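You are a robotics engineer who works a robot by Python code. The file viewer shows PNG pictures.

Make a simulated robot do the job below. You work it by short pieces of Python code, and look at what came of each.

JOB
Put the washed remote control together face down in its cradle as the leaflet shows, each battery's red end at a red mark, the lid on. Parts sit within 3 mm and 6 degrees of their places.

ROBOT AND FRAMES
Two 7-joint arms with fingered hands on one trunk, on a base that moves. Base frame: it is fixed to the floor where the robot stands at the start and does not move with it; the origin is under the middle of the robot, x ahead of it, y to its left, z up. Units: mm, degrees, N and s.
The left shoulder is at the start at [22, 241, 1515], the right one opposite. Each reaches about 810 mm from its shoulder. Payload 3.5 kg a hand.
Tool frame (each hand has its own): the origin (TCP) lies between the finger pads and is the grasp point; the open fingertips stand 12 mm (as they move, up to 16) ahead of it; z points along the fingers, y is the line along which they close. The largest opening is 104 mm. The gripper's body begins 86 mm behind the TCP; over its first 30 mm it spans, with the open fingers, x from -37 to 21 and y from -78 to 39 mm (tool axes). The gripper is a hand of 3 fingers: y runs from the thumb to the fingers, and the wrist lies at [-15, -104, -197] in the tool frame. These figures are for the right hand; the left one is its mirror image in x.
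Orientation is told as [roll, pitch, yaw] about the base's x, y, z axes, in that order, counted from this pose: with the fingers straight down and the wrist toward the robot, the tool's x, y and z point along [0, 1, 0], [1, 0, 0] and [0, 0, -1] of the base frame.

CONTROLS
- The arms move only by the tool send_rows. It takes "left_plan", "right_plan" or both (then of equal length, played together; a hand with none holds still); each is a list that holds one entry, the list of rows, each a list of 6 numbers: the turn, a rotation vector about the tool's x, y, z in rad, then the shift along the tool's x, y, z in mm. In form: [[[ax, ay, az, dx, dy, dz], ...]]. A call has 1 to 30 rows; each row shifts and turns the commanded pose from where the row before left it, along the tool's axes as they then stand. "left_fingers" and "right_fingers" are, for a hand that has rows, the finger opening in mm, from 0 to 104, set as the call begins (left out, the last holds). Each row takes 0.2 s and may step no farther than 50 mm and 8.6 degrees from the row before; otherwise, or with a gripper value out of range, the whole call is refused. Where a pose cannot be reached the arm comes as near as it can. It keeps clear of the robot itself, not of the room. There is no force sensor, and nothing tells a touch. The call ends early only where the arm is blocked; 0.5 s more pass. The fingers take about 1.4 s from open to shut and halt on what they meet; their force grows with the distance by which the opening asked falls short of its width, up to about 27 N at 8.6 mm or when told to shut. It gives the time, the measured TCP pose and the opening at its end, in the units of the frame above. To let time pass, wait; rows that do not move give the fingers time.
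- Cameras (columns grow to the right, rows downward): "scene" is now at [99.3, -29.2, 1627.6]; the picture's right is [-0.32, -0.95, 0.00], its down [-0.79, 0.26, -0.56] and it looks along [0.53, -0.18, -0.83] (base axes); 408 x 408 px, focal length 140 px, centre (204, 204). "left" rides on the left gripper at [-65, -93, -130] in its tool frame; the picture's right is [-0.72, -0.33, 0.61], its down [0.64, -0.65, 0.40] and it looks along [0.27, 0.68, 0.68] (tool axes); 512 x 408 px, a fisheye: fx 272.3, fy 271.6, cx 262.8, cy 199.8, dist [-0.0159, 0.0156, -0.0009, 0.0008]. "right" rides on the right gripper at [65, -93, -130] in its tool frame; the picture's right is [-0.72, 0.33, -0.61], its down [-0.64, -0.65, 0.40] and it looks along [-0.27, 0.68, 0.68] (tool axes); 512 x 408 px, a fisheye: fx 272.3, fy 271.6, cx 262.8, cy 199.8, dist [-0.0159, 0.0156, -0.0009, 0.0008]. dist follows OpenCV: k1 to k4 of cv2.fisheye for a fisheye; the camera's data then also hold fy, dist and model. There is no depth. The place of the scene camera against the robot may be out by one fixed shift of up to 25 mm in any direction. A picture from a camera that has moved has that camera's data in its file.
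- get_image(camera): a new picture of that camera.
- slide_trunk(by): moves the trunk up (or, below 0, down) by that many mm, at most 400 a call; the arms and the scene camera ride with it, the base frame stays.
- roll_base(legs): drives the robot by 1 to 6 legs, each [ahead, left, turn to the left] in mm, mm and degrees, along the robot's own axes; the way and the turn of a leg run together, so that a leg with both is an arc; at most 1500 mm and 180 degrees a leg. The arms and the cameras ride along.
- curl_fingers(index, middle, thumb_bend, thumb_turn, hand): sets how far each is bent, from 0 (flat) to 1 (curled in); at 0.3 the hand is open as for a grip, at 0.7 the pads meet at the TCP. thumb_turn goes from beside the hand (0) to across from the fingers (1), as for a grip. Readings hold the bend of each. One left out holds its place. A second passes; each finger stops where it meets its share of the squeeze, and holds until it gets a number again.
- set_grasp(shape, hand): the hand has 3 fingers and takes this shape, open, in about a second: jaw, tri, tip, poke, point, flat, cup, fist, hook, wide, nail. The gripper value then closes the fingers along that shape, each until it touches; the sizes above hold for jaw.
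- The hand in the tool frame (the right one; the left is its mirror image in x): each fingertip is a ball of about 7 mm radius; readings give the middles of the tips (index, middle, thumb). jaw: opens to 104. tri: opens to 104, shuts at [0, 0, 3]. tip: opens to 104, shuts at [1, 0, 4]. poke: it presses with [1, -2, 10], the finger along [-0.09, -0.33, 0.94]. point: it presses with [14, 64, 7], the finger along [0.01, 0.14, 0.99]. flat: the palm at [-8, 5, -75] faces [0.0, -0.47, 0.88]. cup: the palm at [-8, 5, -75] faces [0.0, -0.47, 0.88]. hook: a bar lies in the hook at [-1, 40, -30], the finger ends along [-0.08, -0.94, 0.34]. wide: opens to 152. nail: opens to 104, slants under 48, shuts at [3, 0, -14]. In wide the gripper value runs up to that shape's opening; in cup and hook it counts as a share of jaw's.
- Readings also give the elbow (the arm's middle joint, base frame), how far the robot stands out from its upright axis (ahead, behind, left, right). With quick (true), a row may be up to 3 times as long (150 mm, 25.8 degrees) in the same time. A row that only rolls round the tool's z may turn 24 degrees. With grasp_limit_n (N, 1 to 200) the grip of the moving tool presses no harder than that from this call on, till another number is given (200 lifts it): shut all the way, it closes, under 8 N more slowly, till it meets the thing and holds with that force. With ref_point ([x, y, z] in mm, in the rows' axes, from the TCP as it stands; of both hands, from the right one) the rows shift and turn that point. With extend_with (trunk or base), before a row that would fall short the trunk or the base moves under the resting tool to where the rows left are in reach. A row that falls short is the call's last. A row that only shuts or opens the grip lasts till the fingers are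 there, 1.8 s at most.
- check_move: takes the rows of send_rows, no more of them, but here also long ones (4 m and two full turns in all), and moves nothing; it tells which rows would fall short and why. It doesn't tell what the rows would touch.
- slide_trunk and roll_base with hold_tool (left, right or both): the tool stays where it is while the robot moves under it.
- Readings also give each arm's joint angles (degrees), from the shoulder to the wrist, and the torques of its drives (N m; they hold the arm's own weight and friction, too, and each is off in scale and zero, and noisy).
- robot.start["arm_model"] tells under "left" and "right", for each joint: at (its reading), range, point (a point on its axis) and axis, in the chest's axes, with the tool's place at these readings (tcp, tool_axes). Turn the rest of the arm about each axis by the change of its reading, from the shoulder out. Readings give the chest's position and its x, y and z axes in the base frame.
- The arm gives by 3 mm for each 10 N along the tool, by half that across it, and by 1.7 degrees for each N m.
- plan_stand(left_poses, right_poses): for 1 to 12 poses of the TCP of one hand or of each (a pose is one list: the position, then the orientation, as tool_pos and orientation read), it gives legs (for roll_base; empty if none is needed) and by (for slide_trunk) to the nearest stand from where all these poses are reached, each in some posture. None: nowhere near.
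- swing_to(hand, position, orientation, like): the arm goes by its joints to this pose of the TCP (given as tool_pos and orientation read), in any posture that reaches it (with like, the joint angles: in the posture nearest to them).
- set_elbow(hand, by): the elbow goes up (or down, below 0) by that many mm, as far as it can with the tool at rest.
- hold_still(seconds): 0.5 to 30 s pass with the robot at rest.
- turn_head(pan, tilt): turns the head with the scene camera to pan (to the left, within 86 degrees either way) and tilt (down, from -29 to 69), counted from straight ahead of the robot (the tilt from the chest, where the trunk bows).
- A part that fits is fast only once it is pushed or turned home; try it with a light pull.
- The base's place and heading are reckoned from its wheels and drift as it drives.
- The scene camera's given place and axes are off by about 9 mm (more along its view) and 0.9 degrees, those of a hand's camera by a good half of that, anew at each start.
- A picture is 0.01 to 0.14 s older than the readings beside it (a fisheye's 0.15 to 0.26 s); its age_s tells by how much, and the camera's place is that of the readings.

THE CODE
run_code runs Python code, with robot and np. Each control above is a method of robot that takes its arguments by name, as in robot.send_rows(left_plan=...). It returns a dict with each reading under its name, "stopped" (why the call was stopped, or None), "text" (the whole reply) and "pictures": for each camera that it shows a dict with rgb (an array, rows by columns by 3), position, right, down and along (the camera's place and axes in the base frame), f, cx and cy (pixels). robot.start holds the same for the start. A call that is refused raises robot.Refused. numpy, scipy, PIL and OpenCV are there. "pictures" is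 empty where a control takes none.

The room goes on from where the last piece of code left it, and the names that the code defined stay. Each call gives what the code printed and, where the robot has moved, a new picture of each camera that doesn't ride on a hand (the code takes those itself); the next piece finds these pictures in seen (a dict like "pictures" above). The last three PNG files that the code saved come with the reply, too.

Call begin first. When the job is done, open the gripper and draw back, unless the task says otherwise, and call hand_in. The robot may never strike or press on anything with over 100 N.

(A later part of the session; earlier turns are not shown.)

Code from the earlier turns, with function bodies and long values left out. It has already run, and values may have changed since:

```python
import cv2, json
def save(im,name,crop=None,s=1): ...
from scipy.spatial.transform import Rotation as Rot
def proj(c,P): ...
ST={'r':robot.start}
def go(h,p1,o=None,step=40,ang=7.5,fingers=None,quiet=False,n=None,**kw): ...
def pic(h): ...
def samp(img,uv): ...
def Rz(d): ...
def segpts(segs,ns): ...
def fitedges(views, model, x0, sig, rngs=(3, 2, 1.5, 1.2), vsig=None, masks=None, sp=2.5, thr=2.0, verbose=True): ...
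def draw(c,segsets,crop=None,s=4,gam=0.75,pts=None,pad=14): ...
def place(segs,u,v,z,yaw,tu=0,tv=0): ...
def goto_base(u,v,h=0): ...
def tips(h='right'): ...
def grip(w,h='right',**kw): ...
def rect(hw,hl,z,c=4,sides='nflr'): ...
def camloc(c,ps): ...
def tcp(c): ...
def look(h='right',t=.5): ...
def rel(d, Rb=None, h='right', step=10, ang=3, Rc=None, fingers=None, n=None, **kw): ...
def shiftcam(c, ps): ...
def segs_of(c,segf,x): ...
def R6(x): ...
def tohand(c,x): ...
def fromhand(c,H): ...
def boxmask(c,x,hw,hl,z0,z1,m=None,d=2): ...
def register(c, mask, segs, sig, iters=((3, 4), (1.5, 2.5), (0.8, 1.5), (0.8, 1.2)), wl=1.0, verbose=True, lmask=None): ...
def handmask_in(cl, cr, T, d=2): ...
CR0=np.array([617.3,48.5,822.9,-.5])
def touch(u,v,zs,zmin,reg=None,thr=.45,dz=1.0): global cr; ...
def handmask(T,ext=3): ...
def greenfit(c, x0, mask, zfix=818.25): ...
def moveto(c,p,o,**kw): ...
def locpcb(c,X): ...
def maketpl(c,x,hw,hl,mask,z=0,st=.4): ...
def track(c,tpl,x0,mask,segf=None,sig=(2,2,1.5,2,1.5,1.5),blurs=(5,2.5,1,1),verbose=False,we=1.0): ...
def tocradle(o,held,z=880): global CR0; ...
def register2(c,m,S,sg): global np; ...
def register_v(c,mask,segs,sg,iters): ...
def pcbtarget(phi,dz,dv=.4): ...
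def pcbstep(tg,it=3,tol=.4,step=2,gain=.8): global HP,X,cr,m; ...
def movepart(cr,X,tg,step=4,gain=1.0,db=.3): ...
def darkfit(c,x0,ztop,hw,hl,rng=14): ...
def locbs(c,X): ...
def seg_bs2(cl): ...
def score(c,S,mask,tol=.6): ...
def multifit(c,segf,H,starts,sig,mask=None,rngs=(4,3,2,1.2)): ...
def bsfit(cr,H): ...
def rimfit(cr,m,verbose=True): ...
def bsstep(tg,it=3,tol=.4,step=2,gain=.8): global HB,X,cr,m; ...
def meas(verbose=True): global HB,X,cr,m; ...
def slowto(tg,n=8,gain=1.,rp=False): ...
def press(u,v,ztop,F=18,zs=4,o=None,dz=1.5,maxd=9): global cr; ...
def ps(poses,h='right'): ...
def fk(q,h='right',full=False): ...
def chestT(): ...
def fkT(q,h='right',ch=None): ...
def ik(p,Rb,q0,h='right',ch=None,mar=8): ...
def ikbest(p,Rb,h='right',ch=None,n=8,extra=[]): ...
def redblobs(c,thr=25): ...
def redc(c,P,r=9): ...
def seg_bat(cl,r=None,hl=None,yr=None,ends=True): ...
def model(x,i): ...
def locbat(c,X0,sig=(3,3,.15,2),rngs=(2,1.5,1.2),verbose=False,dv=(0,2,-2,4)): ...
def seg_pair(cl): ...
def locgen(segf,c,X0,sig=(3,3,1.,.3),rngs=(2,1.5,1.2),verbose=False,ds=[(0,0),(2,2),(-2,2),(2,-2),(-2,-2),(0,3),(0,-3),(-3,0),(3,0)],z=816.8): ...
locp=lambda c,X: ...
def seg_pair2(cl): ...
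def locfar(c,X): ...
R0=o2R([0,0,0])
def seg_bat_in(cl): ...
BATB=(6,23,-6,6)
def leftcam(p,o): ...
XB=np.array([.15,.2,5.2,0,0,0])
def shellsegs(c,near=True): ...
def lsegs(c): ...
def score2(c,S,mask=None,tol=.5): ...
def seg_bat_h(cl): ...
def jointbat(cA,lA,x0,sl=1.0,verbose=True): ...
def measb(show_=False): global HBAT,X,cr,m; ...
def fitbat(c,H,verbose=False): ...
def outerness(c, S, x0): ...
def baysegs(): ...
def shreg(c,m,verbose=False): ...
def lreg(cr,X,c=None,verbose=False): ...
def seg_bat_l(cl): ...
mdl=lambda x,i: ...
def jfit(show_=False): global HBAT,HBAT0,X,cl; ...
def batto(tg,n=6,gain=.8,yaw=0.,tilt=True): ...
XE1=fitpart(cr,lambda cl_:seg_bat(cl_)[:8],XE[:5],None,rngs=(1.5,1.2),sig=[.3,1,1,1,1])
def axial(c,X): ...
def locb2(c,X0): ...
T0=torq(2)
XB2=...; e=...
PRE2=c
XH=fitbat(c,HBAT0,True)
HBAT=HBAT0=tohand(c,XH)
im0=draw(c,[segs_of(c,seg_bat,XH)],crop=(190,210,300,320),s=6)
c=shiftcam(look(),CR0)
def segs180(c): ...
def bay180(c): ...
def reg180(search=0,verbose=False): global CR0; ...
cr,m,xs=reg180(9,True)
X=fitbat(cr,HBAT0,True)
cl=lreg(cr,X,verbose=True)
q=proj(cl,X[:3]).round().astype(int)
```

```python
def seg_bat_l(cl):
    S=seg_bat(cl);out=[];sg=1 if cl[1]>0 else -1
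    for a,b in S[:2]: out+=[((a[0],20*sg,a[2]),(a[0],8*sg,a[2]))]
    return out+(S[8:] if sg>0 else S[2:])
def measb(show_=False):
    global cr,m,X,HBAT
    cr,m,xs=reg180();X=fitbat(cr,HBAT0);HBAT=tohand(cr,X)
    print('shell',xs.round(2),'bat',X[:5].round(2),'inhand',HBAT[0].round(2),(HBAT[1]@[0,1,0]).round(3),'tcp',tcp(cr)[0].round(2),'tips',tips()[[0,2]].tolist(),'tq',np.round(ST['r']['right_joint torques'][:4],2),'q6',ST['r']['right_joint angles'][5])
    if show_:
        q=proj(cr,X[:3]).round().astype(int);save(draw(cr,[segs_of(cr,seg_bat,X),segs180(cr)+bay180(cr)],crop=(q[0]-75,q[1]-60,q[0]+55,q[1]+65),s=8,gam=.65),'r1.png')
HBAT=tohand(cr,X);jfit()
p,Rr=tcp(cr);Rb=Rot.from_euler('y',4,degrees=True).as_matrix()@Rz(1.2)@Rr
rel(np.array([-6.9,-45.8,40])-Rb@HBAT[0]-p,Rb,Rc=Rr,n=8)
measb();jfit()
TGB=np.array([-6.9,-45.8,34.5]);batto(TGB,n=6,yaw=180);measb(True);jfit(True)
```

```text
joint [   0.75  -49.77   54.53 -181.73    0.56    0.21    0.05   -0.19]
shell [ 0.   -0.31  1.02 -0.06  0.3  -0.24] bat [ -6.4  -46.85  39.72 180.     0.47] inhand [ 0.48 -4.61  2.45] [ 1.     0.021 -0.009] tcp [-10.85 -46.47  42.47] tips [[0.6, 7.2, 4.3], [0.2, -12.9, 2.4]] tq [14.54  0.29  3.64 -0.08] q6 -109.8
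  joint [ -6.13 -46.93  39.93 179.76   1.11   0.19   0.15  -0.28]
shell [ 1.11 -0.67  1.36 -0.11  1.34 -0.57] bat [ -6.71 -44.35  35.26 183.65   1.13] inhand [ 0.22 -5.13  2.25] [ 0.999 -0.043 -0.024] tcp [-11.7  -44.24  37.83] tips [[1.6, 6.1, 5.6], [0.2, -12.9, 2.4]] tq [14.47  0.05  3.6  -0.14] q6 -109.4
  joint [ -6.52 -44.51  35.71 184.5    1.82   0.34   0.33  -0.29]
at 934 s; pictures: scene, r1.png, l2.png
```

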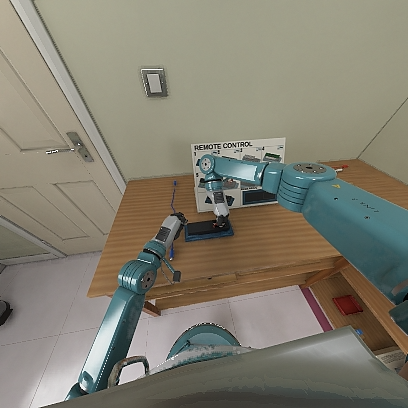

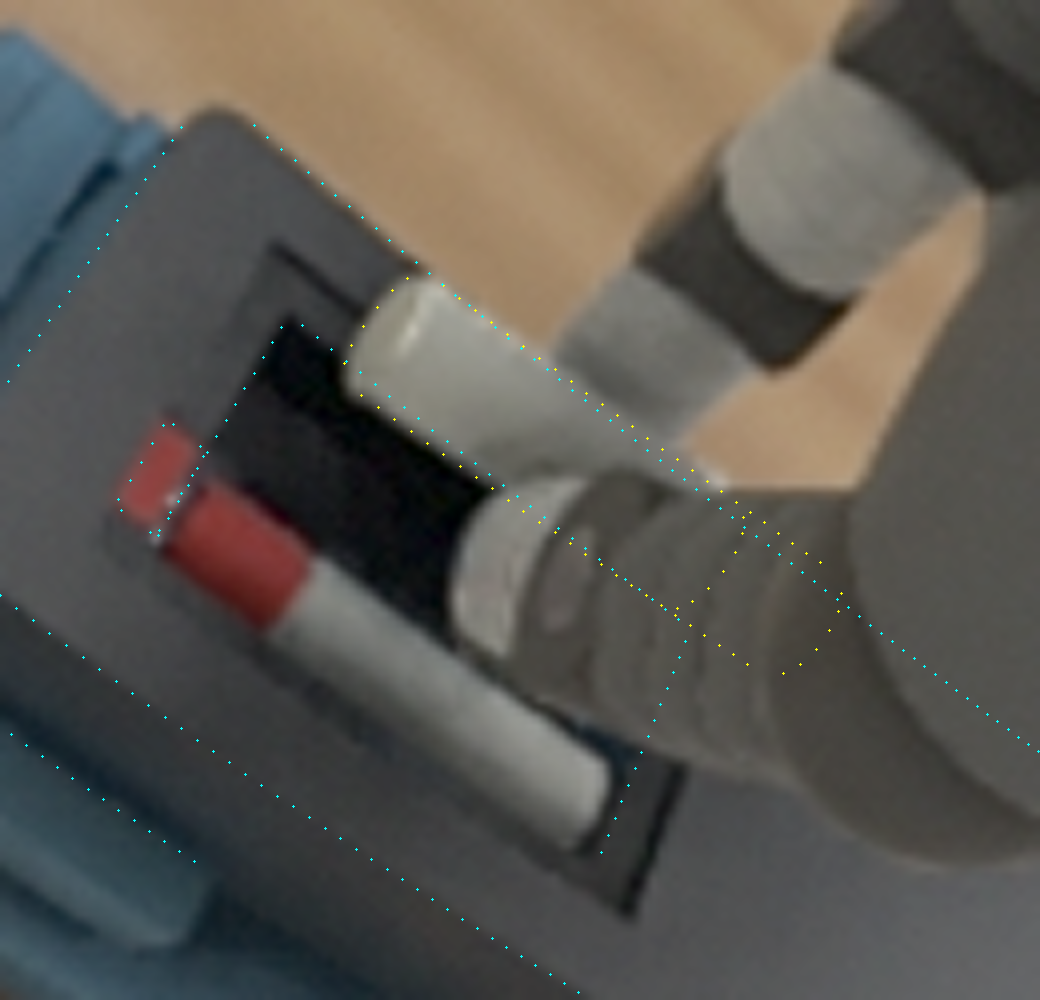

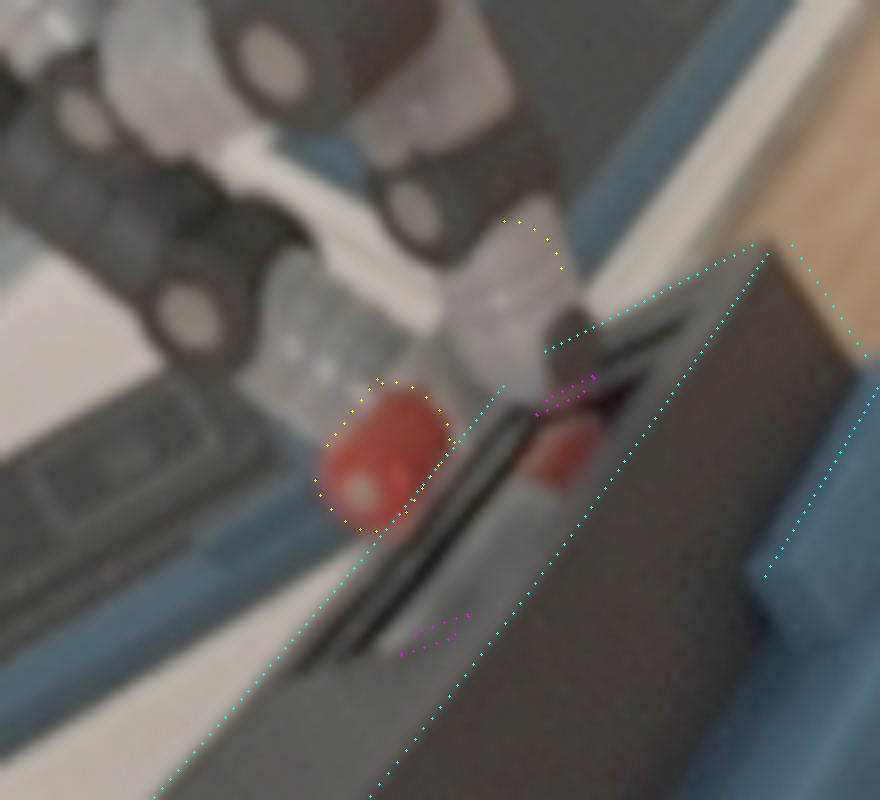

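```python
batto(np.array([-6.9,-45.8,31.]),n=6,yaw=180);measb();jfit()
TGB=np.array([-6.9,-45.8,28.9]);ok=False
for k in range(7):
    batto(TGB,n=4,gain=.7,yaw=180);measb();jfit()
    e=X[:3]-TGB
    if abs(e[0])<.6 and abs(e[1])<.3 and e[2]<.9 and abs((X[3])%360-180)<1.5 and abs(X[4])<2: ok=True;break
measb(True);jfit(True);print(ok)
```

```text
shell [ 0.27 -0.04  1.2  -0.12  0.31 -0.08] bat [  -7.15  -46.04   31.84 -180.03    0.24] inhand [ 0.69 -4.37  1.78] [ 0.999 -0.041 -0.036] tcp [-11.35 -45.22  33.93] tips [[0.3, 5.6, 3.5], [1.3, -14.2, 3.2]] tq [14.47 -0.22  3.68 -0.19] q6 -106.7
  joint [  -7.57  -45.91   31.3  -178.99    1.55    0.25    0.17   -0.66]
shell [ 0.2   0.9   0.1  -0.    0.15  0.94] bat [  -7.86  -47.18   29.27 -178.88    0.72] inhand [ 0.66 -3.74  2.34] [ 0.996 -0.069 -0.06 ] tcp [-11.39 -46.44  31.89] tips [[0.8, 7.2, 3.5], [1.3, -14.2, 3.2]] tq [14.39  0.4   3.58 -0.19] q6 -106.3
  joint [  -7.63  -47.38   29.55 -178.69    1.84   -0.61   -0.58   -0.31]
shell [ 0.29 -0.35  0.18 -0.    0.36 -0.36] bat [  -7.23  -44.35   29.45 -179.21    0.33] inhand [ 0.86 -4.01  2.02] [ 0.994 -0.08  -0.08 ] tcp [-11.04 -43.38  31.79] tips [[0.8, 7.2, 3.5], [1.3, -14.2, 3.2]] tq [14.29 -0.02  3.67 -0.11] q6 -105.4
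  joint [  -8.1   -43.62   28.4  -182.68   -3.28   -0.45    0.16   -0.6 ]
shell [ 0.51  0.93  0.88 -0.01  0.76  0.92] bat [ -6.44 -47.54  27.94 179.38  -0.81] inhand [ 0.27 -3.18  3.16] [ 0.999 -0.028 -0.014] tcp [ -9.41 -47.23  31.3 ] tips [[0.8, 7.2, 3.5], [1.3, -14.2, 3.2]] tq [14.11 -0.29  3.62 -0.11] q6 -107.0
  joint [ -6.31 -47.59  28.03 179.33  -1.16  -0.49  -0.32  -0.33]
shell [-0.1   0.08  0.64 -0.09 -0.08  0.2 ] bat [ -7.47 -43.78  28.62 182.31  -0.99] inhand [-0.04 -2.42  3.05] [ 0.997 -0.078 -0.011] tcp [ -9.69 -43.8   31.82] tips [[0.8, 7.2, 3.5], [-0.6, -12.7, 2.3]] tq [14.37  0.01  3.57 -0.07] q6 -107.0
  joint [ -7.14 -44.04  29.06 183.24   0.86   0.67   0.25  -0.66]
shell [-0.11 -0.18  0.09 -0.04 -0.07 -0.16] bat [  -7.71  -47.58   30.07 -181.03    0.89] inhand [ 0.56 -2.72  2.57] [ 0.997 -0.057 -0.042] tcp [-10.21 -46.89  32.83] tips [[0.8, 7.2, 3.5], [0.9, -13.1, 2.5]] tq [14.33 -0.05  3.65 -0.19] q6 -106.6
  joint [  -7.43  -47.76   30.4  -180.89    1.46    0.02   -0.32   -0.48]
shell [ 0.05 -0.36  0.59 -0.07  0.22 -0.41] bat [ -6.02 -45.85  29.15 181.43   0.39] inhand [ 0.54 -3.44  2.21] [ 0.994 -0.09  -0.055] tcp [ -9.27 -45.2   31.61] tips [[0.9, 7.0, 5.3], [0.3, -12.8, 2.8]] tq [13.17 -0.67  3.31  0.03] q6 -106.6
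  joint [ -5.08 -45.79  28.36 176.62   2.49  -0.19  -0.33  -0.21]
shell [ 0.69  0.69  0.31 -0.11  0.66  0.65] bat [ -6.63 -45.81  28.75 183.91   0.73] inhand [ 0.46 -3.67  2.93] [ 0.991 -0.092 -0.092] tcp [-10.06 -45.48  31.98] tips [[0.9, 7.0, 5.3], [0.3, -12.8, 2.8]] tq [12.9  -0.34  2.95 -0.06] q6 -107.2
  joint [ -6.43 -46.09  29.3  185.07   1.88   0.73   0.83  -0.64]
shell [ 0.84  0.61  0.58 -0.12  0.95  0.48] bat [  -7.11  -46.29   29.06 -175.28    1.89] inhand [ 1.06 -3.4   2.32] [ 0.988 -0.106 -0.113] tcp [-10.3  -45.33  31.71] tips [[0.9, 7.0, 5.3], [0.9, -12.9, 3.2]] tq [12.88 -0.15  2.98 -0.03] q6 -107.2
  joint [  -6.77  -46.42   29.43 -175.66    2.09    1.02    1.18   -0.75]
False
at 958 s; pictures: scene, r1.png, l2.png
```

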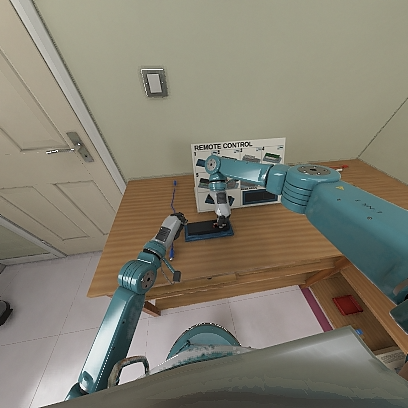

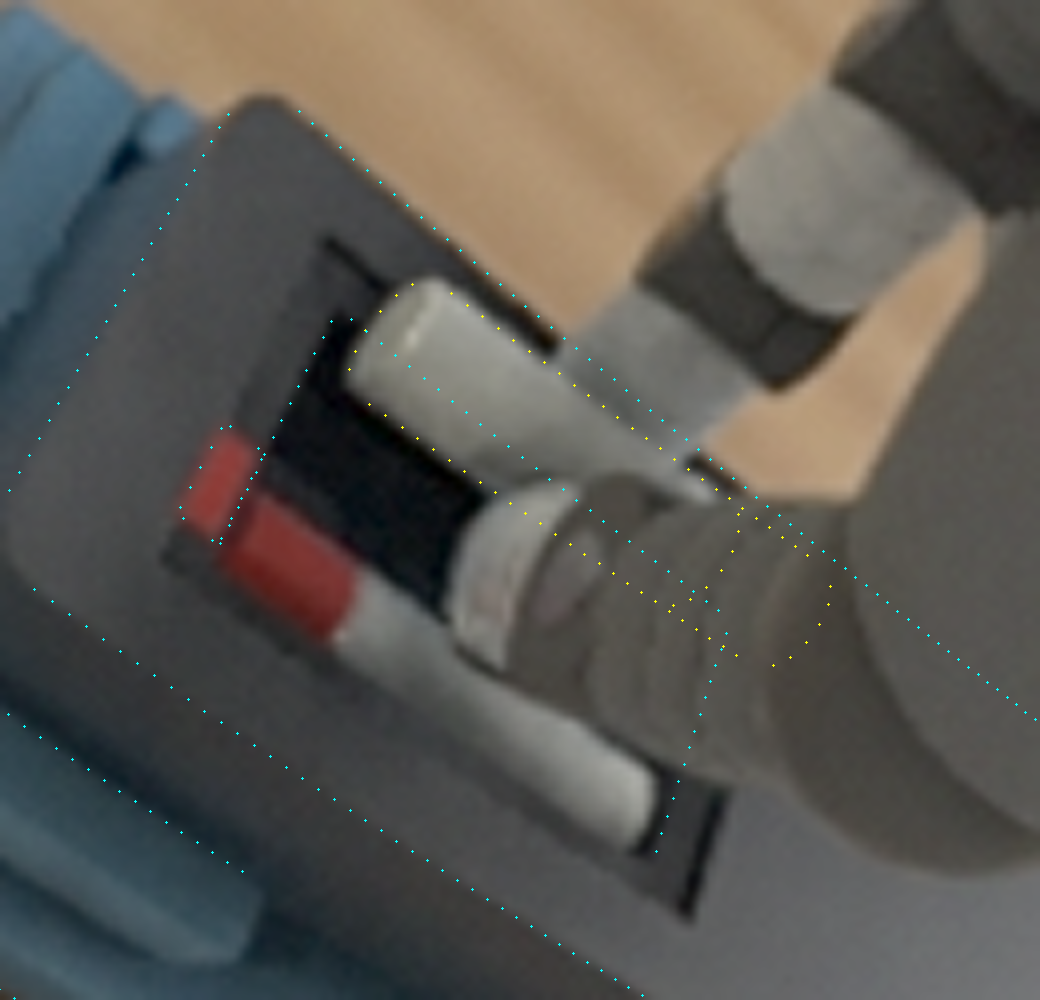

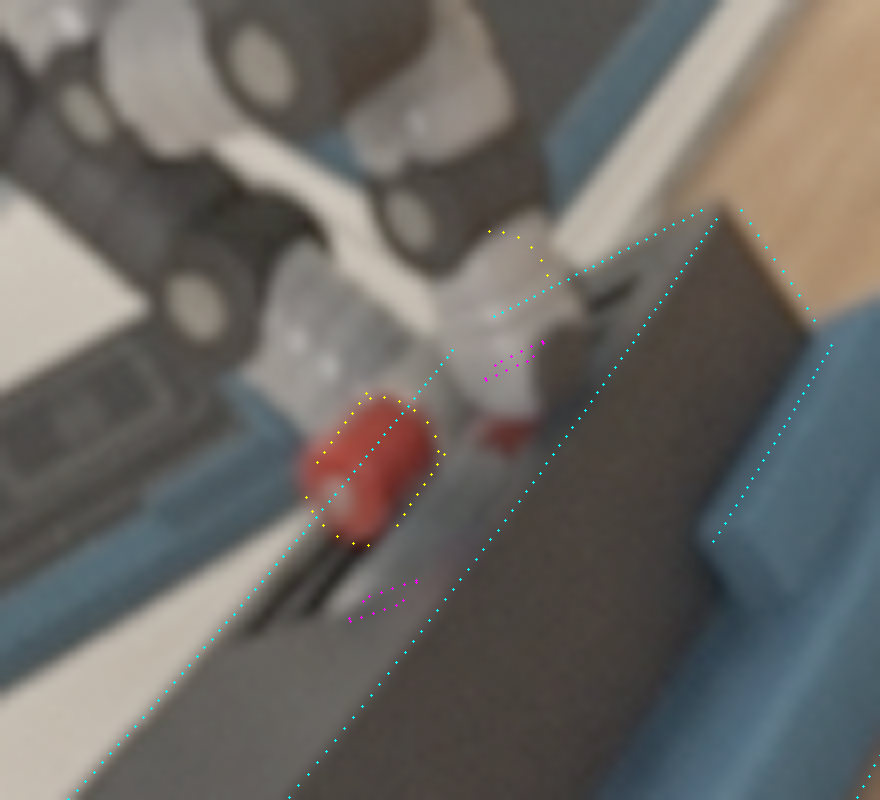

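```python
def redcam(c):
    a=np.asarray(c['rgb']).astype(float);w=np.clip((a[...,0]-a[...,1]*1.12)*3,0,200)+40;d=dict(c);d['rgb']=np.repeat((255*(w/255)**(1/.7))[...,None],3,2);return d
def seg_bat_red(cl):
    S=seg_bat(cl);out=[]
    for a,b in S[:2]: out+=[((a[0],-21,a[2]),(a[0],-11,a[2]))]
    return out+S[2:8]+S[13:]
def jfit(show_=False):
    global X,HBAT,HBAT0,cl
    cl=lreg(cr,X);cR=redcam(cl);L0=seg_bat_h(camloc(cr,X));L1=seg_bat_red(camloc(cl,X));best=[]
    mdl=lambda x,i:place(L0,*x[:5],X[5]) if i==0 else place(L1,*(x[:3]+x[5:8]),x[3],x[4],X[5])
    for dy,dt in ((0,0),(-3,0),(3,0),(-3,-2),(3,2)):
        xs=np.r_[X[:5],0,0,0];xs[3]+=dy;xs[4]+=dt;xs[:3]+=(R6(X)-R6(np.r_[xs[:5],X[5]]))@[0,21,0]
        xj,_=fitedges([cr,cR],mdl,xs,[1.5,1.5,1.5,5,3,.3,.3,.3],rngs=(2.5,1.5,1.2),sp=1.,verbose=False);best.append((score2(cr,mdl(xj,0))+score2(cR,mdl(xj,1)),xj))
    best.sort(key=lambda t:-t[0]);xj=best[0][1]
    X=np.r_[xj[:5],X[5]];HBAT=HBAT0=tohand(cr,X)
    print('  joint',xj.round(2),'ends',[(X[:3]+R6(X)@[0,s_*21.6,0]).round(2).tolist() for s_ in (1,-1)],'inhand',HBAT[0].round(2),'spread',np.std([b[1][:5] for b in best],0).round(2))
    if show_:
        q=proj(cl,X[:3]).round().astype(int);cr_=(q[0]-35,q[1]-30,min(512,q[0]+35),q[1]+40)
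        save(np.hstack([draw(z_,[mdl(xj,1),lsegs(cl)],crop=cr_,s=9,gam=.6) for z_ in (cl,cR)]),'l2.png')
        q=proj(cr,X[:3]).round().astype(int);save(draw(cr,[mdl(xj,0),segs180(cr)+bay180(cr)],crop=(q[0]-65,q[1]-50,q[0]+45,q[1]+55),s=8,gam=.65),'r1.png')
measb();jfit(True)
```

```text
shell [ 0.83  0.62  0.54 -0.11  0.9   0.53] bat [  -6.74  -46.52   29.47 -175.59    2.09] inhand [ 1.2  -3.71  1.91] [ 0.988 -0.101 -0.116] tcp [-10.25 -45.38  31.74] tips [[0.9, 7.0, 5.3], [0.9, -12.9, 3.2]] tq [12.91 -0.14  2.95 -0.03] q6 -107.2
  joint [  -6.72  -46.21   29.39 -177.65   -0.42    0.51    0.61   -0.33] ends [[-5.85, -67.79, 29.23], [-7.6, -24.63, 29.55]] inhand [ 0.89 -3.72  2.01] spread [0.44 0.77 1.05 4.24 2.48]
at 959 s; pictures: scene, l2.png, r1.png
```

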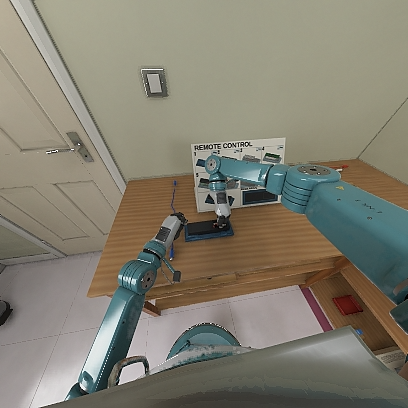

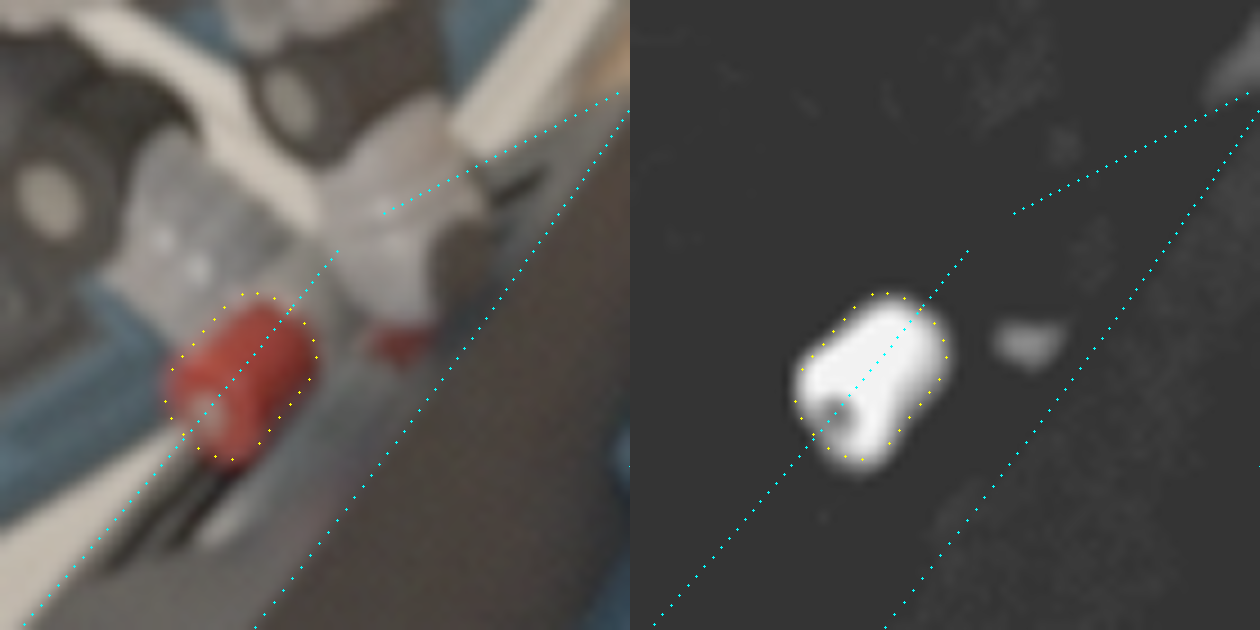

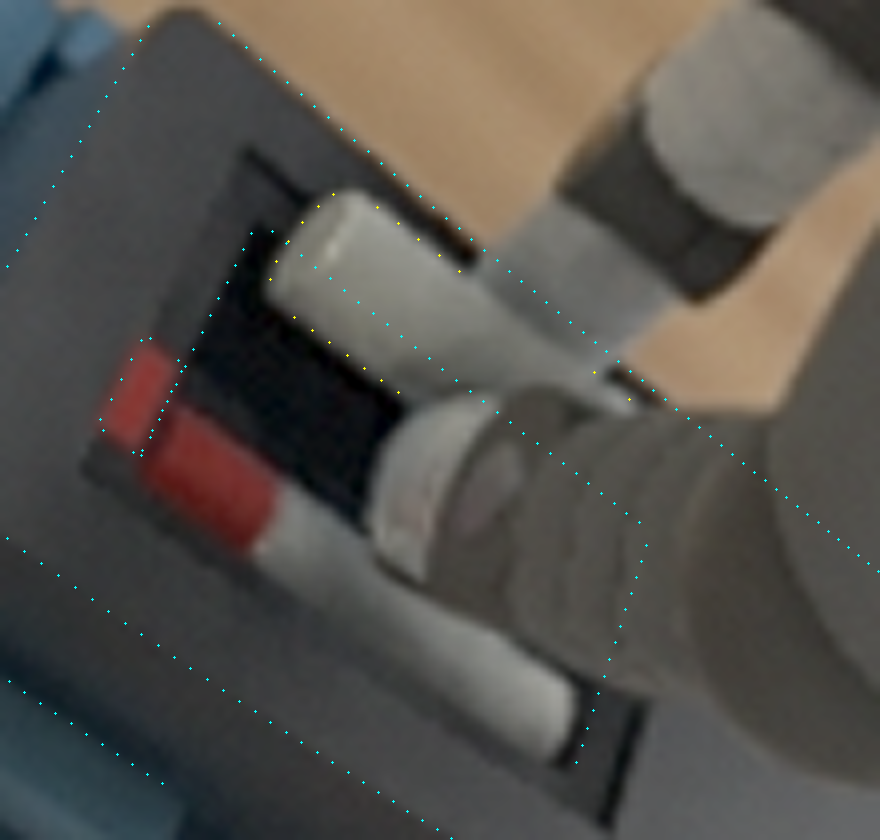

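```python
TGB=np.array([-6.9,-45.85,29.8]);ok=False
for k in range(8):
    p,Rr=tcp(cr);ey=(X[3]%360)-180;e=X[:3]-TGB;d=-e*[.5,.35,.5]
    if ST['r']['right_joint torques'][0]<13.7: d[2]=.8
    Rb=Rz(-ey*.6 if abs(ey)>1.4 else 0)@Rr
    rel(d+(Rr-Rb)@HBAT[0],Rb,Rc=Rr,n=3);measb();jfit()
    e=X[:3]-TGB
    if abs(e[0])<.6 and abs(e[1])<.35 and e[2]<.9 and abs((X[3])%360-180)<1.8 and ST['r']['right_joint torques'][0]>13.7: ok=True;break
measb();jfit(True);print(ok)
```

```text
shell [ 0.23  1.79  0.3  -0.17  0.19  1.67] bat [  -7.3   -47.83   29.95 -179.68   -0.37] inhand [ 0.87 -3.56  2.01] [ 0.997 -0.046 -0.068] tcp [-10.66 -46.97  32.28] tips [[0.9, 7.0, 5.3], [0.9, -12.9, 3.2]] tq [14.31 -0.12  3.6  -0.1 ] q6 -106.8
  joint [  -6.38  -47.89   29.39 -183.64    1.72   -0.1    -0.15   -0.08] ends [[-7.71, -69.44, 30.03], [-5.06, -26.34, 28.74]] inhand [ 0.92 -4.52  2.5 ] spread [0.37 0.08 0.09 1.23 0.61]
shell [ 1.01  0.9   0.24 -0.17  1.03  0.91] bat [ -6.14 -46.19  29.35 179.78   1.76] inhand [ 0.62 -4.73  2.53] [ 0.995 -0.002 -0.102] tcp [-10.67 -45.72  32.25] tips [[0.9, 7.0, 5.3], [-0.3, -12.8, 3.9]] tq [14.24 -0.17  3.64  0.  ] q6 -107.4
  joint [ -6.58 -45.9   28.9  179.02  -0.15  -0.11  -0.12  -0.13] ends [[-6.95, -67.5, 28.85], [-6.21, -24.31, 28.96]] inhand [ 0.37 -4.32  3.03] spread [0.27 0.05 0.05 0.92 0.53]
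shell [ 1.08  0.84  0.38 -0.15  1.13  0.86] bat [ -7.78 -45.83  28.86 183.99  -0.16] inhand [ 0.35 -3.24  3.03] [ 0.994 -0.075 -0.073] tcp [-10.79 -45.67  32.12] tips [[0.9, 7.0, 5.3], [-0.3, -12.8, 3.9]] tq [14.2  -0.12  3.63  0.01] q6 -107.4
  joint [ -6.49 -45.96  29.01 179.25   0.58   0.06  -0.02  -0.12] ends [[-6.75, -67.56, 29.23], [-6.22, -24.37, 28.79]] inhand [ 0.47 -4.52  2.78] spread [0.52 0.38 0.71 3.86 1.38]
True
at 964 s; pictures: scene, l2.png, r1.png
```

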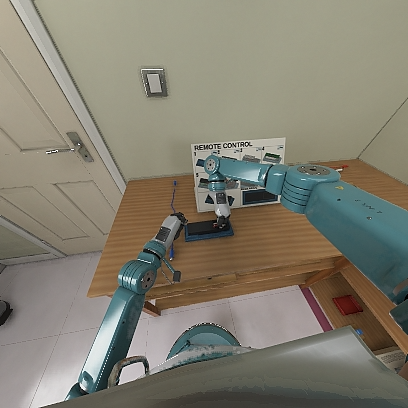

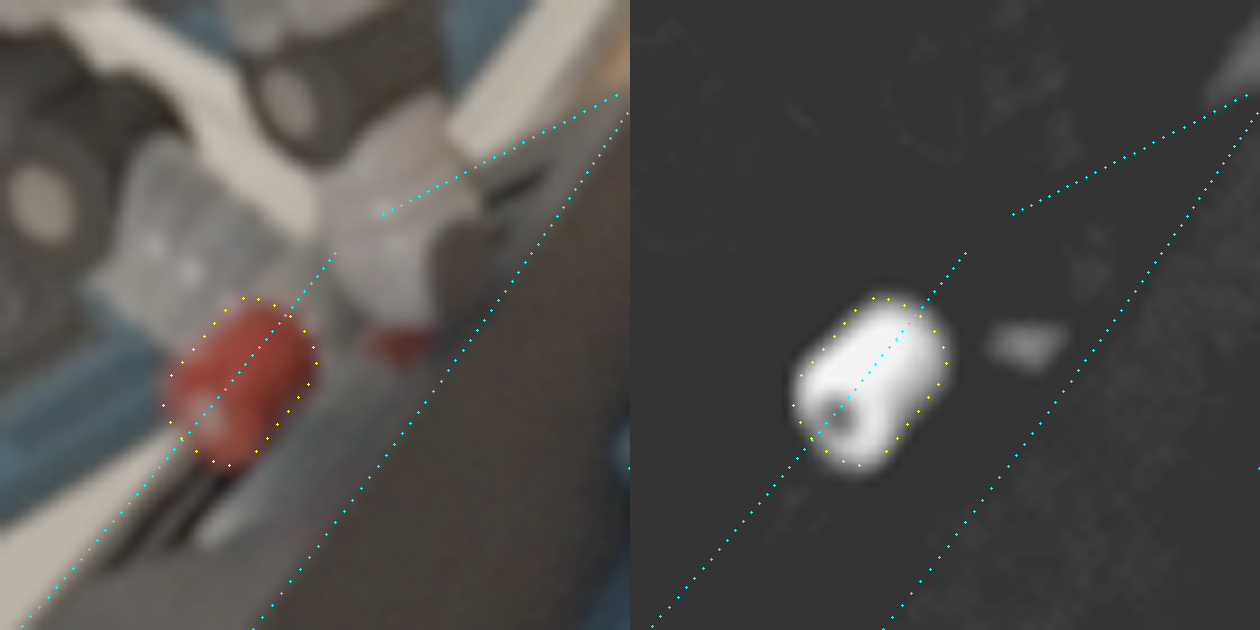

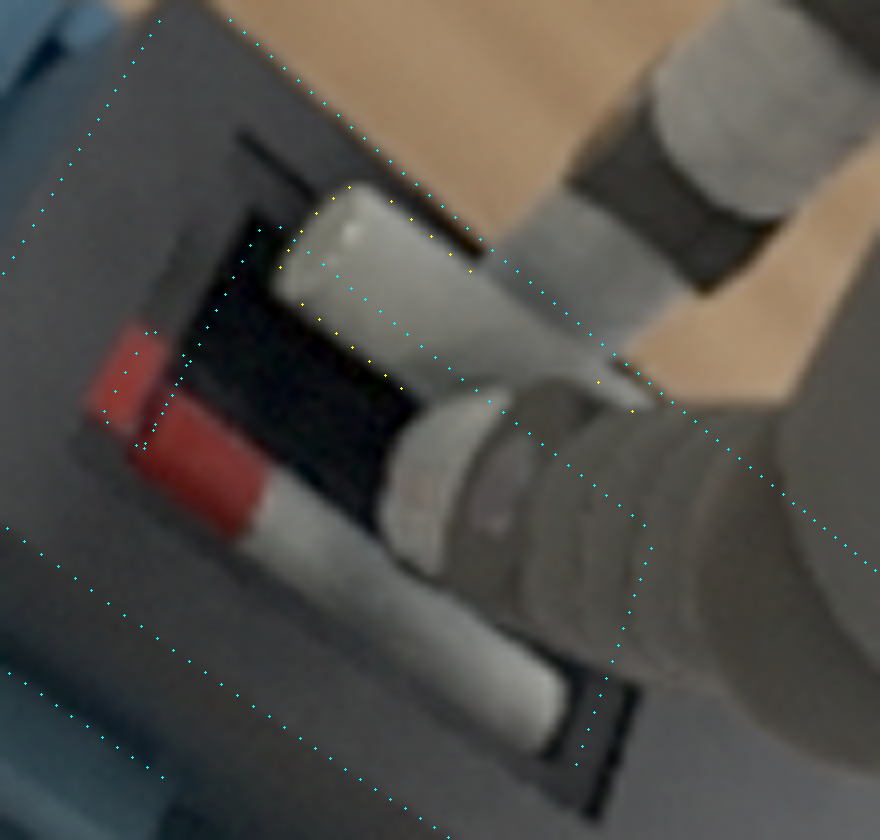

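```python
DS=np.zeros(2)
def reg180(search=0,verbose=False):
    global DS
    c0=look();c=shiftcam(c0,CR0);m=boxmask(c,fromhand(c,HBAT),*BATB,m=handmask(tips()),d=2) if HBAT else handmask(tips())
    SA=segs180(c);SS=SA[:4]+bay180(c);SC=SA[4:];g=np.arange(-3,3.1,.75)
    b1=max(((score2m(c,place(SS,a,b,0,0),m),a,b) for a in g for b in g))[1:];b2=max(((score2m(c,place(SC,a,b,0,0),m),a,b) for a in g for b in g))[1:]
    x,_=fitedges([c],lambda x,i:place(SS,*x[:4])+place(SC,x[4],x[5],x[2],x[6]),[*b1,.5,0,*b2,0],[1,1,.6,.5,1,1,.2],rngs=(2,1.5,1.2),masks=[m],thr=1.5,sp=1.5,verbose=verbose)
    S=bay180(c)+place(rect(24,84.9,14.8,5,'r'),*XB)+[((-23.85,-78,20),(-23.85,-10,20))]
    y,_=fitedges([c],lambda y,i:place(S,y[0],y[1],x[2],x[3]),x[:2],[.5,.5],rngs=(1.5,1.2,1.2),masks=[m],thr=1.5,sp=1.,verbose=verbose)
    DS=y-x[4:6]
    return shiftcam(c,[y[0],y[1],x[2],x[3]]),m,np.r_[x[:4],y,DS]
def score2m(c,S,mask):
    P,T,I=segpts(S,[max(1,int(np.linalg.norm(np.subtract(b,a))/1.5)) for a,b in S]);uv=proj(c,P);t=proj(c,P+T*.5)-uv;t/=np.linalg.norm(t,axis=1,keepdims=True);n=np.c_[-t[:,1],t[:,0]]
    if 'g7' not in c: c['g7']=(np.asarray(c['rgb']).astype(np.float32)/255)**.7*255
    f=lambda q:cv2.remap(c['g7'],q[None,:,0].astype(np.float32),q[None,:,1].astype(np.float32),cv2.INTER_CUBIC)[0]
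    return float((np.sqrt(np.linalg.norm(f(uv+n*.8)-f(uv-n*.8),axis=1))*(samp(mask,uv[None])[0]==0)).sum())
def lreg(cr,X,c=None,verbose=False):
    cl=shiftcam(look('left') if c is None else c,CR0);m=boxmask(cl,X,*BATB,m=handmask_in(cl,cr,tips(),d=3),d=4)
    cl=register(cl,m,lsegs(cl),(.004,3),iters=((6,8),(4,6),(3,4),(2,3),(1.2,2),(1,1.5)),verbose=verbose)[0]
    S=place([((24,-78,14.8),(24,10,14.8)),((-23.9,-78,14.7),(-23.9,10,14.7)),((-19,-84.9,14.8),(19,-84.9,14.8))],*XB)
    y,_=fitedges([cl],lambda y,i:place(S,y[0],y[1],y[2],0),[DS[0],-1.5+DS[1],-.3],[.5,.4,1],rngs=(2,1.5,1.2),masks=[m],thr=1.5,sp=1.5,verbose=verbose)
    return shiftcam(cl,[*y,0])
measb();jfit(True)
```

```text
shell [ 1.4  -0.77  1.01 -0.13  1.6  -0.75  0.34 -0.11] bat [ -6.9  -44.35  28.38 178.99   0.59] inhand [ 0.48 -4.59  2.77] [ 0.997  0.011 -0.081] tcp [-11.28 -44.04  31.5 ] tips [[0.9, 7.0, 5.3], [-0.3, -12.8, 3.9]] tq [14.24 -0.1   3.61 -0.04] q6 -107.4
  joint [ -6.67 -44.49  28.8  178.95   0.07   0.01  -0.06  -0.11] ends [[-7.06, -66.08, 28.83], [-6.28, -22.89, 28.77]] inhand [ 0.59 -4.79  2.32] spread [0.23 0.04 0.05 0.79 0.4 ]
at 965 s; pictures: scene, l2.png, r1.png
```

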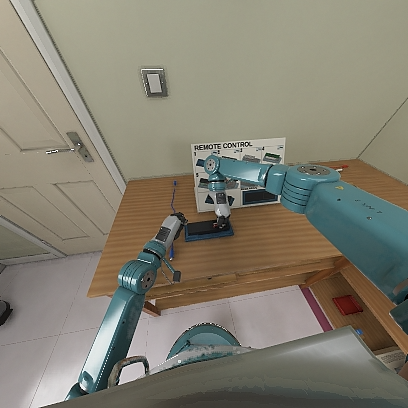

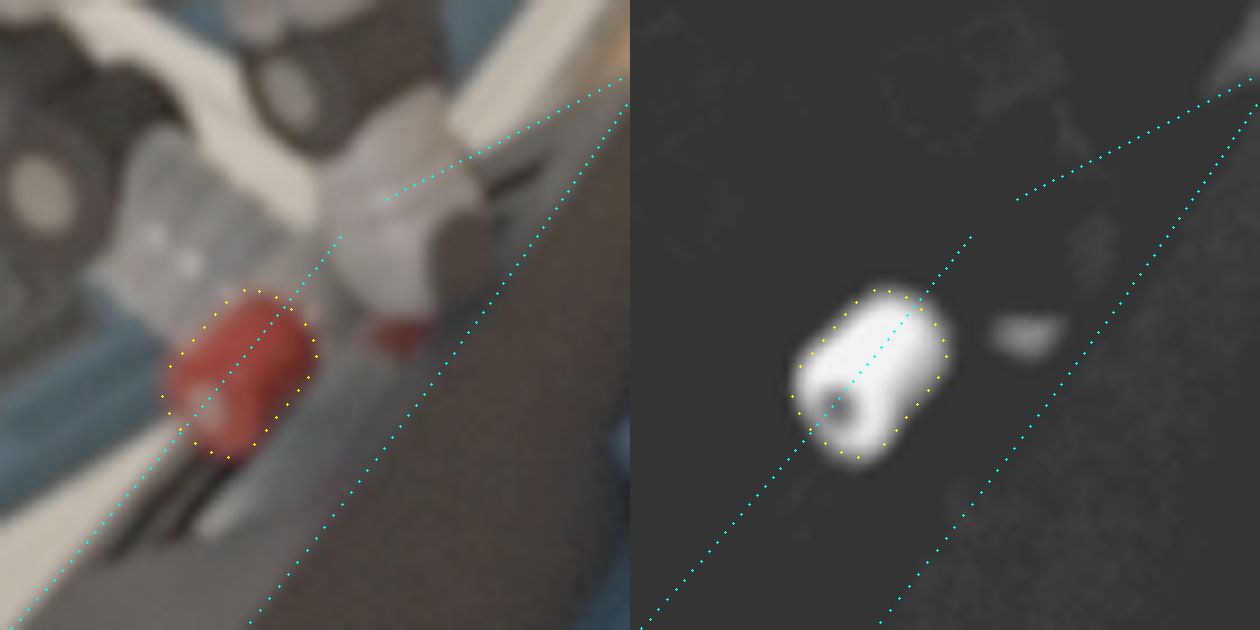

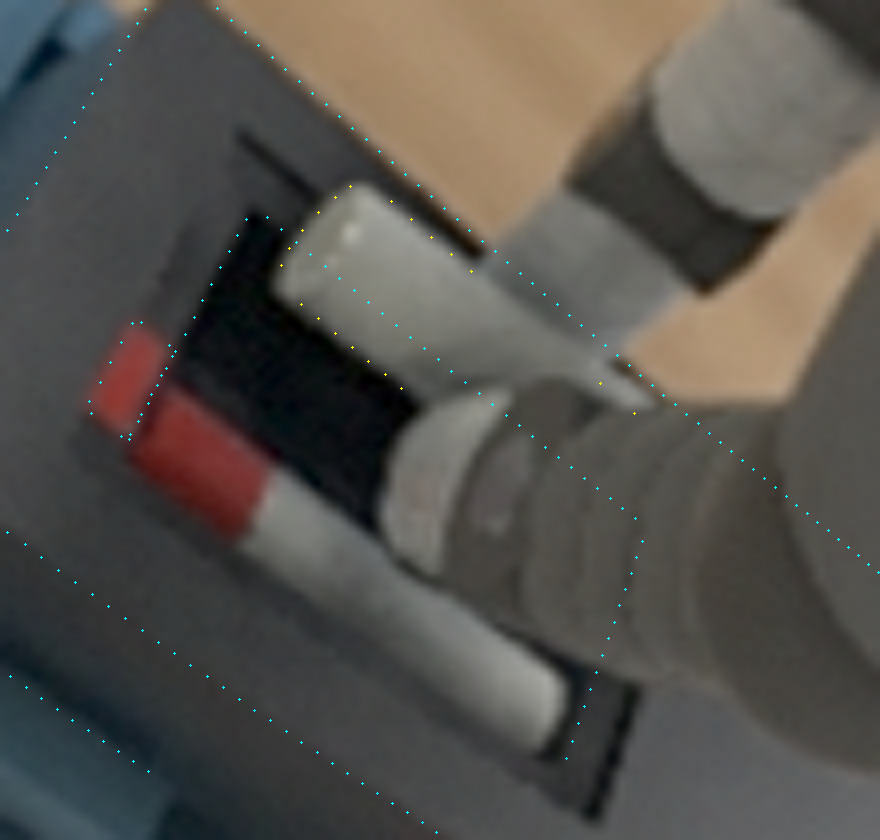

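```python
TGB=np.array([-6.9,-45.8,29.3]);ok=False
for k in range(8):
    p,Rr=tcp(cr);ey=(X[3]%360)-179.3;e=X[:3]-TGB;d=-e*[.5,.45,.5]
    if ST['r']['right_joint torques'][0]<13.7: d[2]=.7
    Rb=Rz(-ey*.5 if abs(ey)>1.8 else 0)@Rr
    rel(d+(Rr-Rb)@HBAT[0],Rb,Rc=Rr,n=3);measb();jfit()
    e=X[:3]-TGB
    if abs(e[0])<.6 and abs(e[1])<.3 and e[2]<1.2 and abs((X[3])%360-179.5)<1.8 and ST['r']['right_joint torques'][0]>13.7: ok=True;break
measb();jfit(True);print(ok)
```

```text
shell [-0.23 -1.09  0.71  0.09 -0.08 -1.1   0.22 -0.06] bat [ -6.55 -44.53  29.92 178.63   0.01] inhand [ 0.59 -4.81  2.32] [ 0.997  0.017 -0.071] tcp [-11.18 -44.08  32.61] tips [[0.9, 7.0, 5.3], [-0.3, -12.8, 3.9]] tq [14.29  0.05  3.63 -0.09] q6 -107.5
  joint [ -6.56 -44.54  29.9  178.72   0.1   -0.06  -0.14  -0.17] ends [[-7.04, -66.13, 29.94], [-6.08, -22.95, 29.87]] inhand [ 0.6  -4.8   2.34] spread [0.33 0.05 0.08 1.18 0.54]
shell [ 1.13 -0.05  0.43 -0.13  1.27 -0.04  0.33 -0.09] bat [ -7.7  -45.62  29.01 183.65   0.11] inhand [ 0.56 -3.74  2.35] [ 0.994 -0.07  -0.079] tcp [-11.27 -45.21  31.65] tips [[0.9, 7.0, 5.3], [-0.3, -12.8, 3.9]] tq [14.24 -0.47  3.6  -0.04] q6 -107.4
  joint [ -6.64 -45.64  28.94 178.96   0.31  -0.    -0.03  -0.09] ends [[-7.02, -67.24, 29.06], [-6.25, -24.05, 28.82]] inhand [ 0.57 -4.81  2.34] spread [0.36 0.46 0.83 4.12 1.56]
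shell [ 1.31 -0.29  0.76 -0.13  1.57 -0.24  0.47 -0.23] bat [ -8.27 -45.77  28.71 183.25   0.32] inhand [ 0.96 -3.47  2.3 ] [ 0.995 -0.063 -0.082] tcp [-11.56 -44.96  31.32] tips [[0.9, 7.0, 5.3], [0.7, -13.0, 3.1]] tq [14.21  0.06  3.57 -0.01] q6 -107.4
  joint [ -7.32 -45.87  29.15 179.91  -0.41   0.36   0.46  -0.32] ends [[-7.36, -67.47, 28.99], [-7.27, -24.27, 29.3]] inhand [ 1.02 -4.39  1.79] spread [0.19 0.34 0.49 2.46 1.72]
True
at 969 s; pictures: scene, l2.png, r1.png
```

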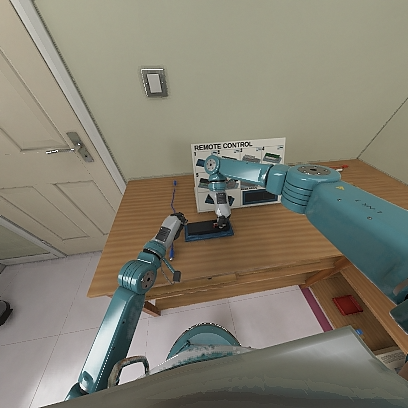

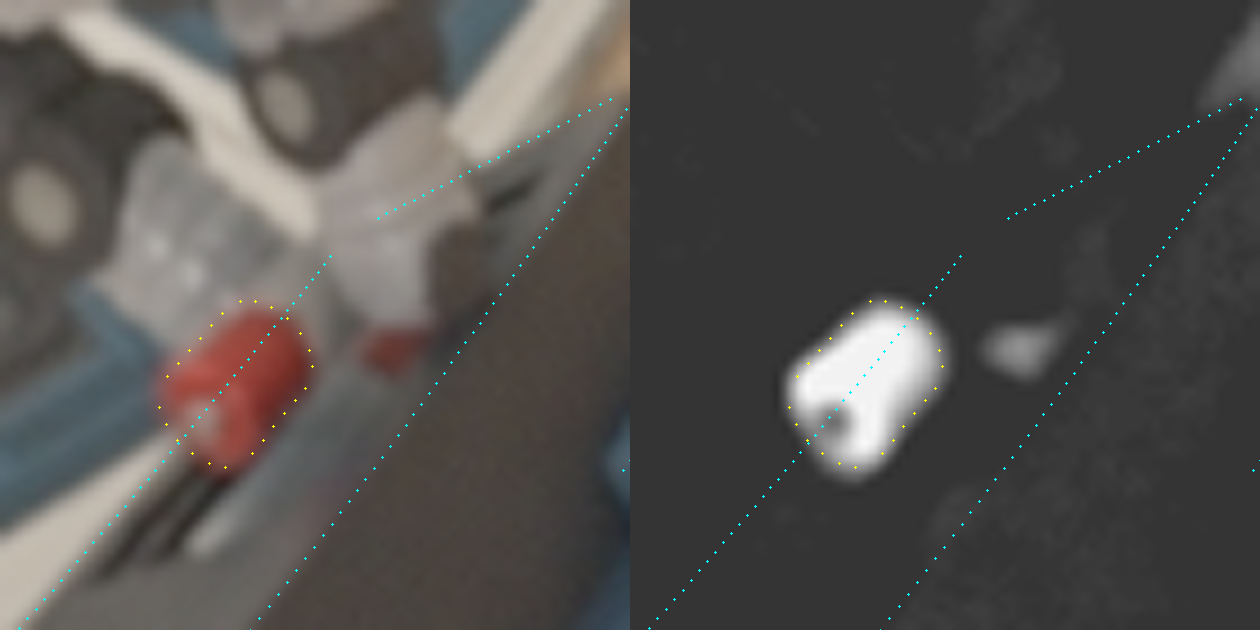

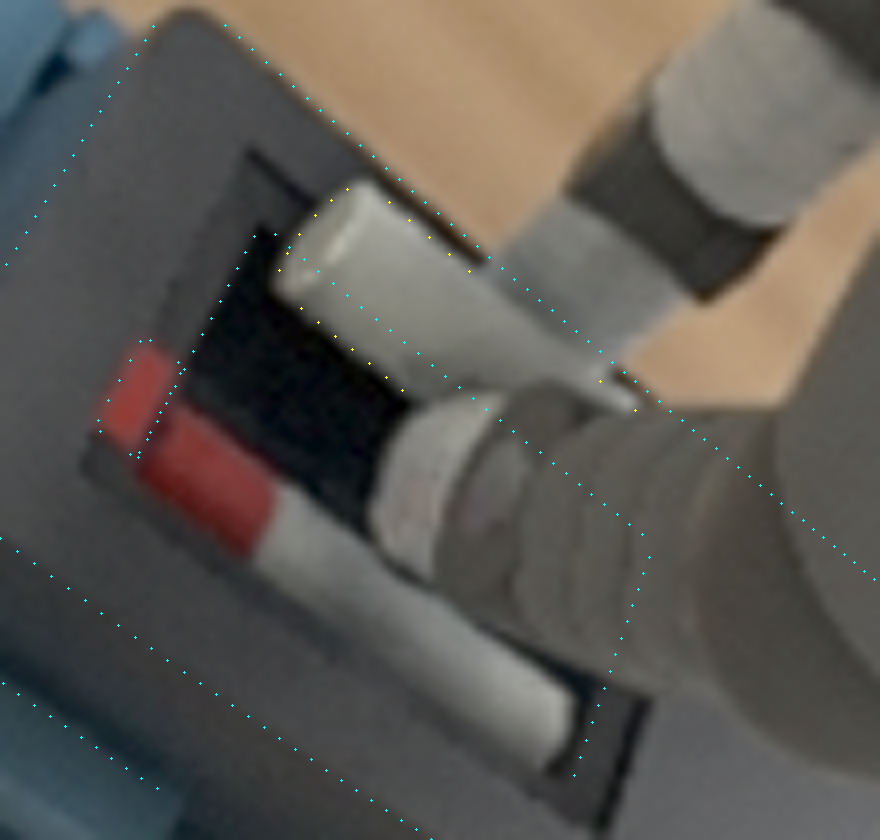

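```python
grip(16)
c1=look();l1=pic('left')
rel([0,0,25],step=5);HBAT=None
cr,m,xs=reg180();print(xs.round(2))
XE=np.array([-6.9,-45.7,12.3,180,0,0])
q=proj(cr,XE[:3]).round().astype(int)
save(np.hstack([draw(c1,[],crop=(170,200,300,330),s=5,gam=.65),draw(cr,[segs_of(cr,seg_bat,XE)],crop=(q[0]-65,q[1]-65,q[0]+65,q[1]+65),s=5,gam=.65)]),'r1.png')
l2=pic('left');save(np.hstack([draw(z_,[],crop=(360,110,482,240),s=5,gam=.6) for z_ in (l1,l2)]),'l2.png')
```

```text
grip 16 -> 17.8 [[-0.4, 15.2, 4.1], [-9.1, -3.7, -48.0], [-0.2, -15.6, 3.4]] [0.63, 0.93, 0.63, 1.0]
[ 0.5   0.17  1.19 -0.14  0.55  0.13  0.26 -0.06]
at 974 s; pictures: scene, r1.png, l2.png
```

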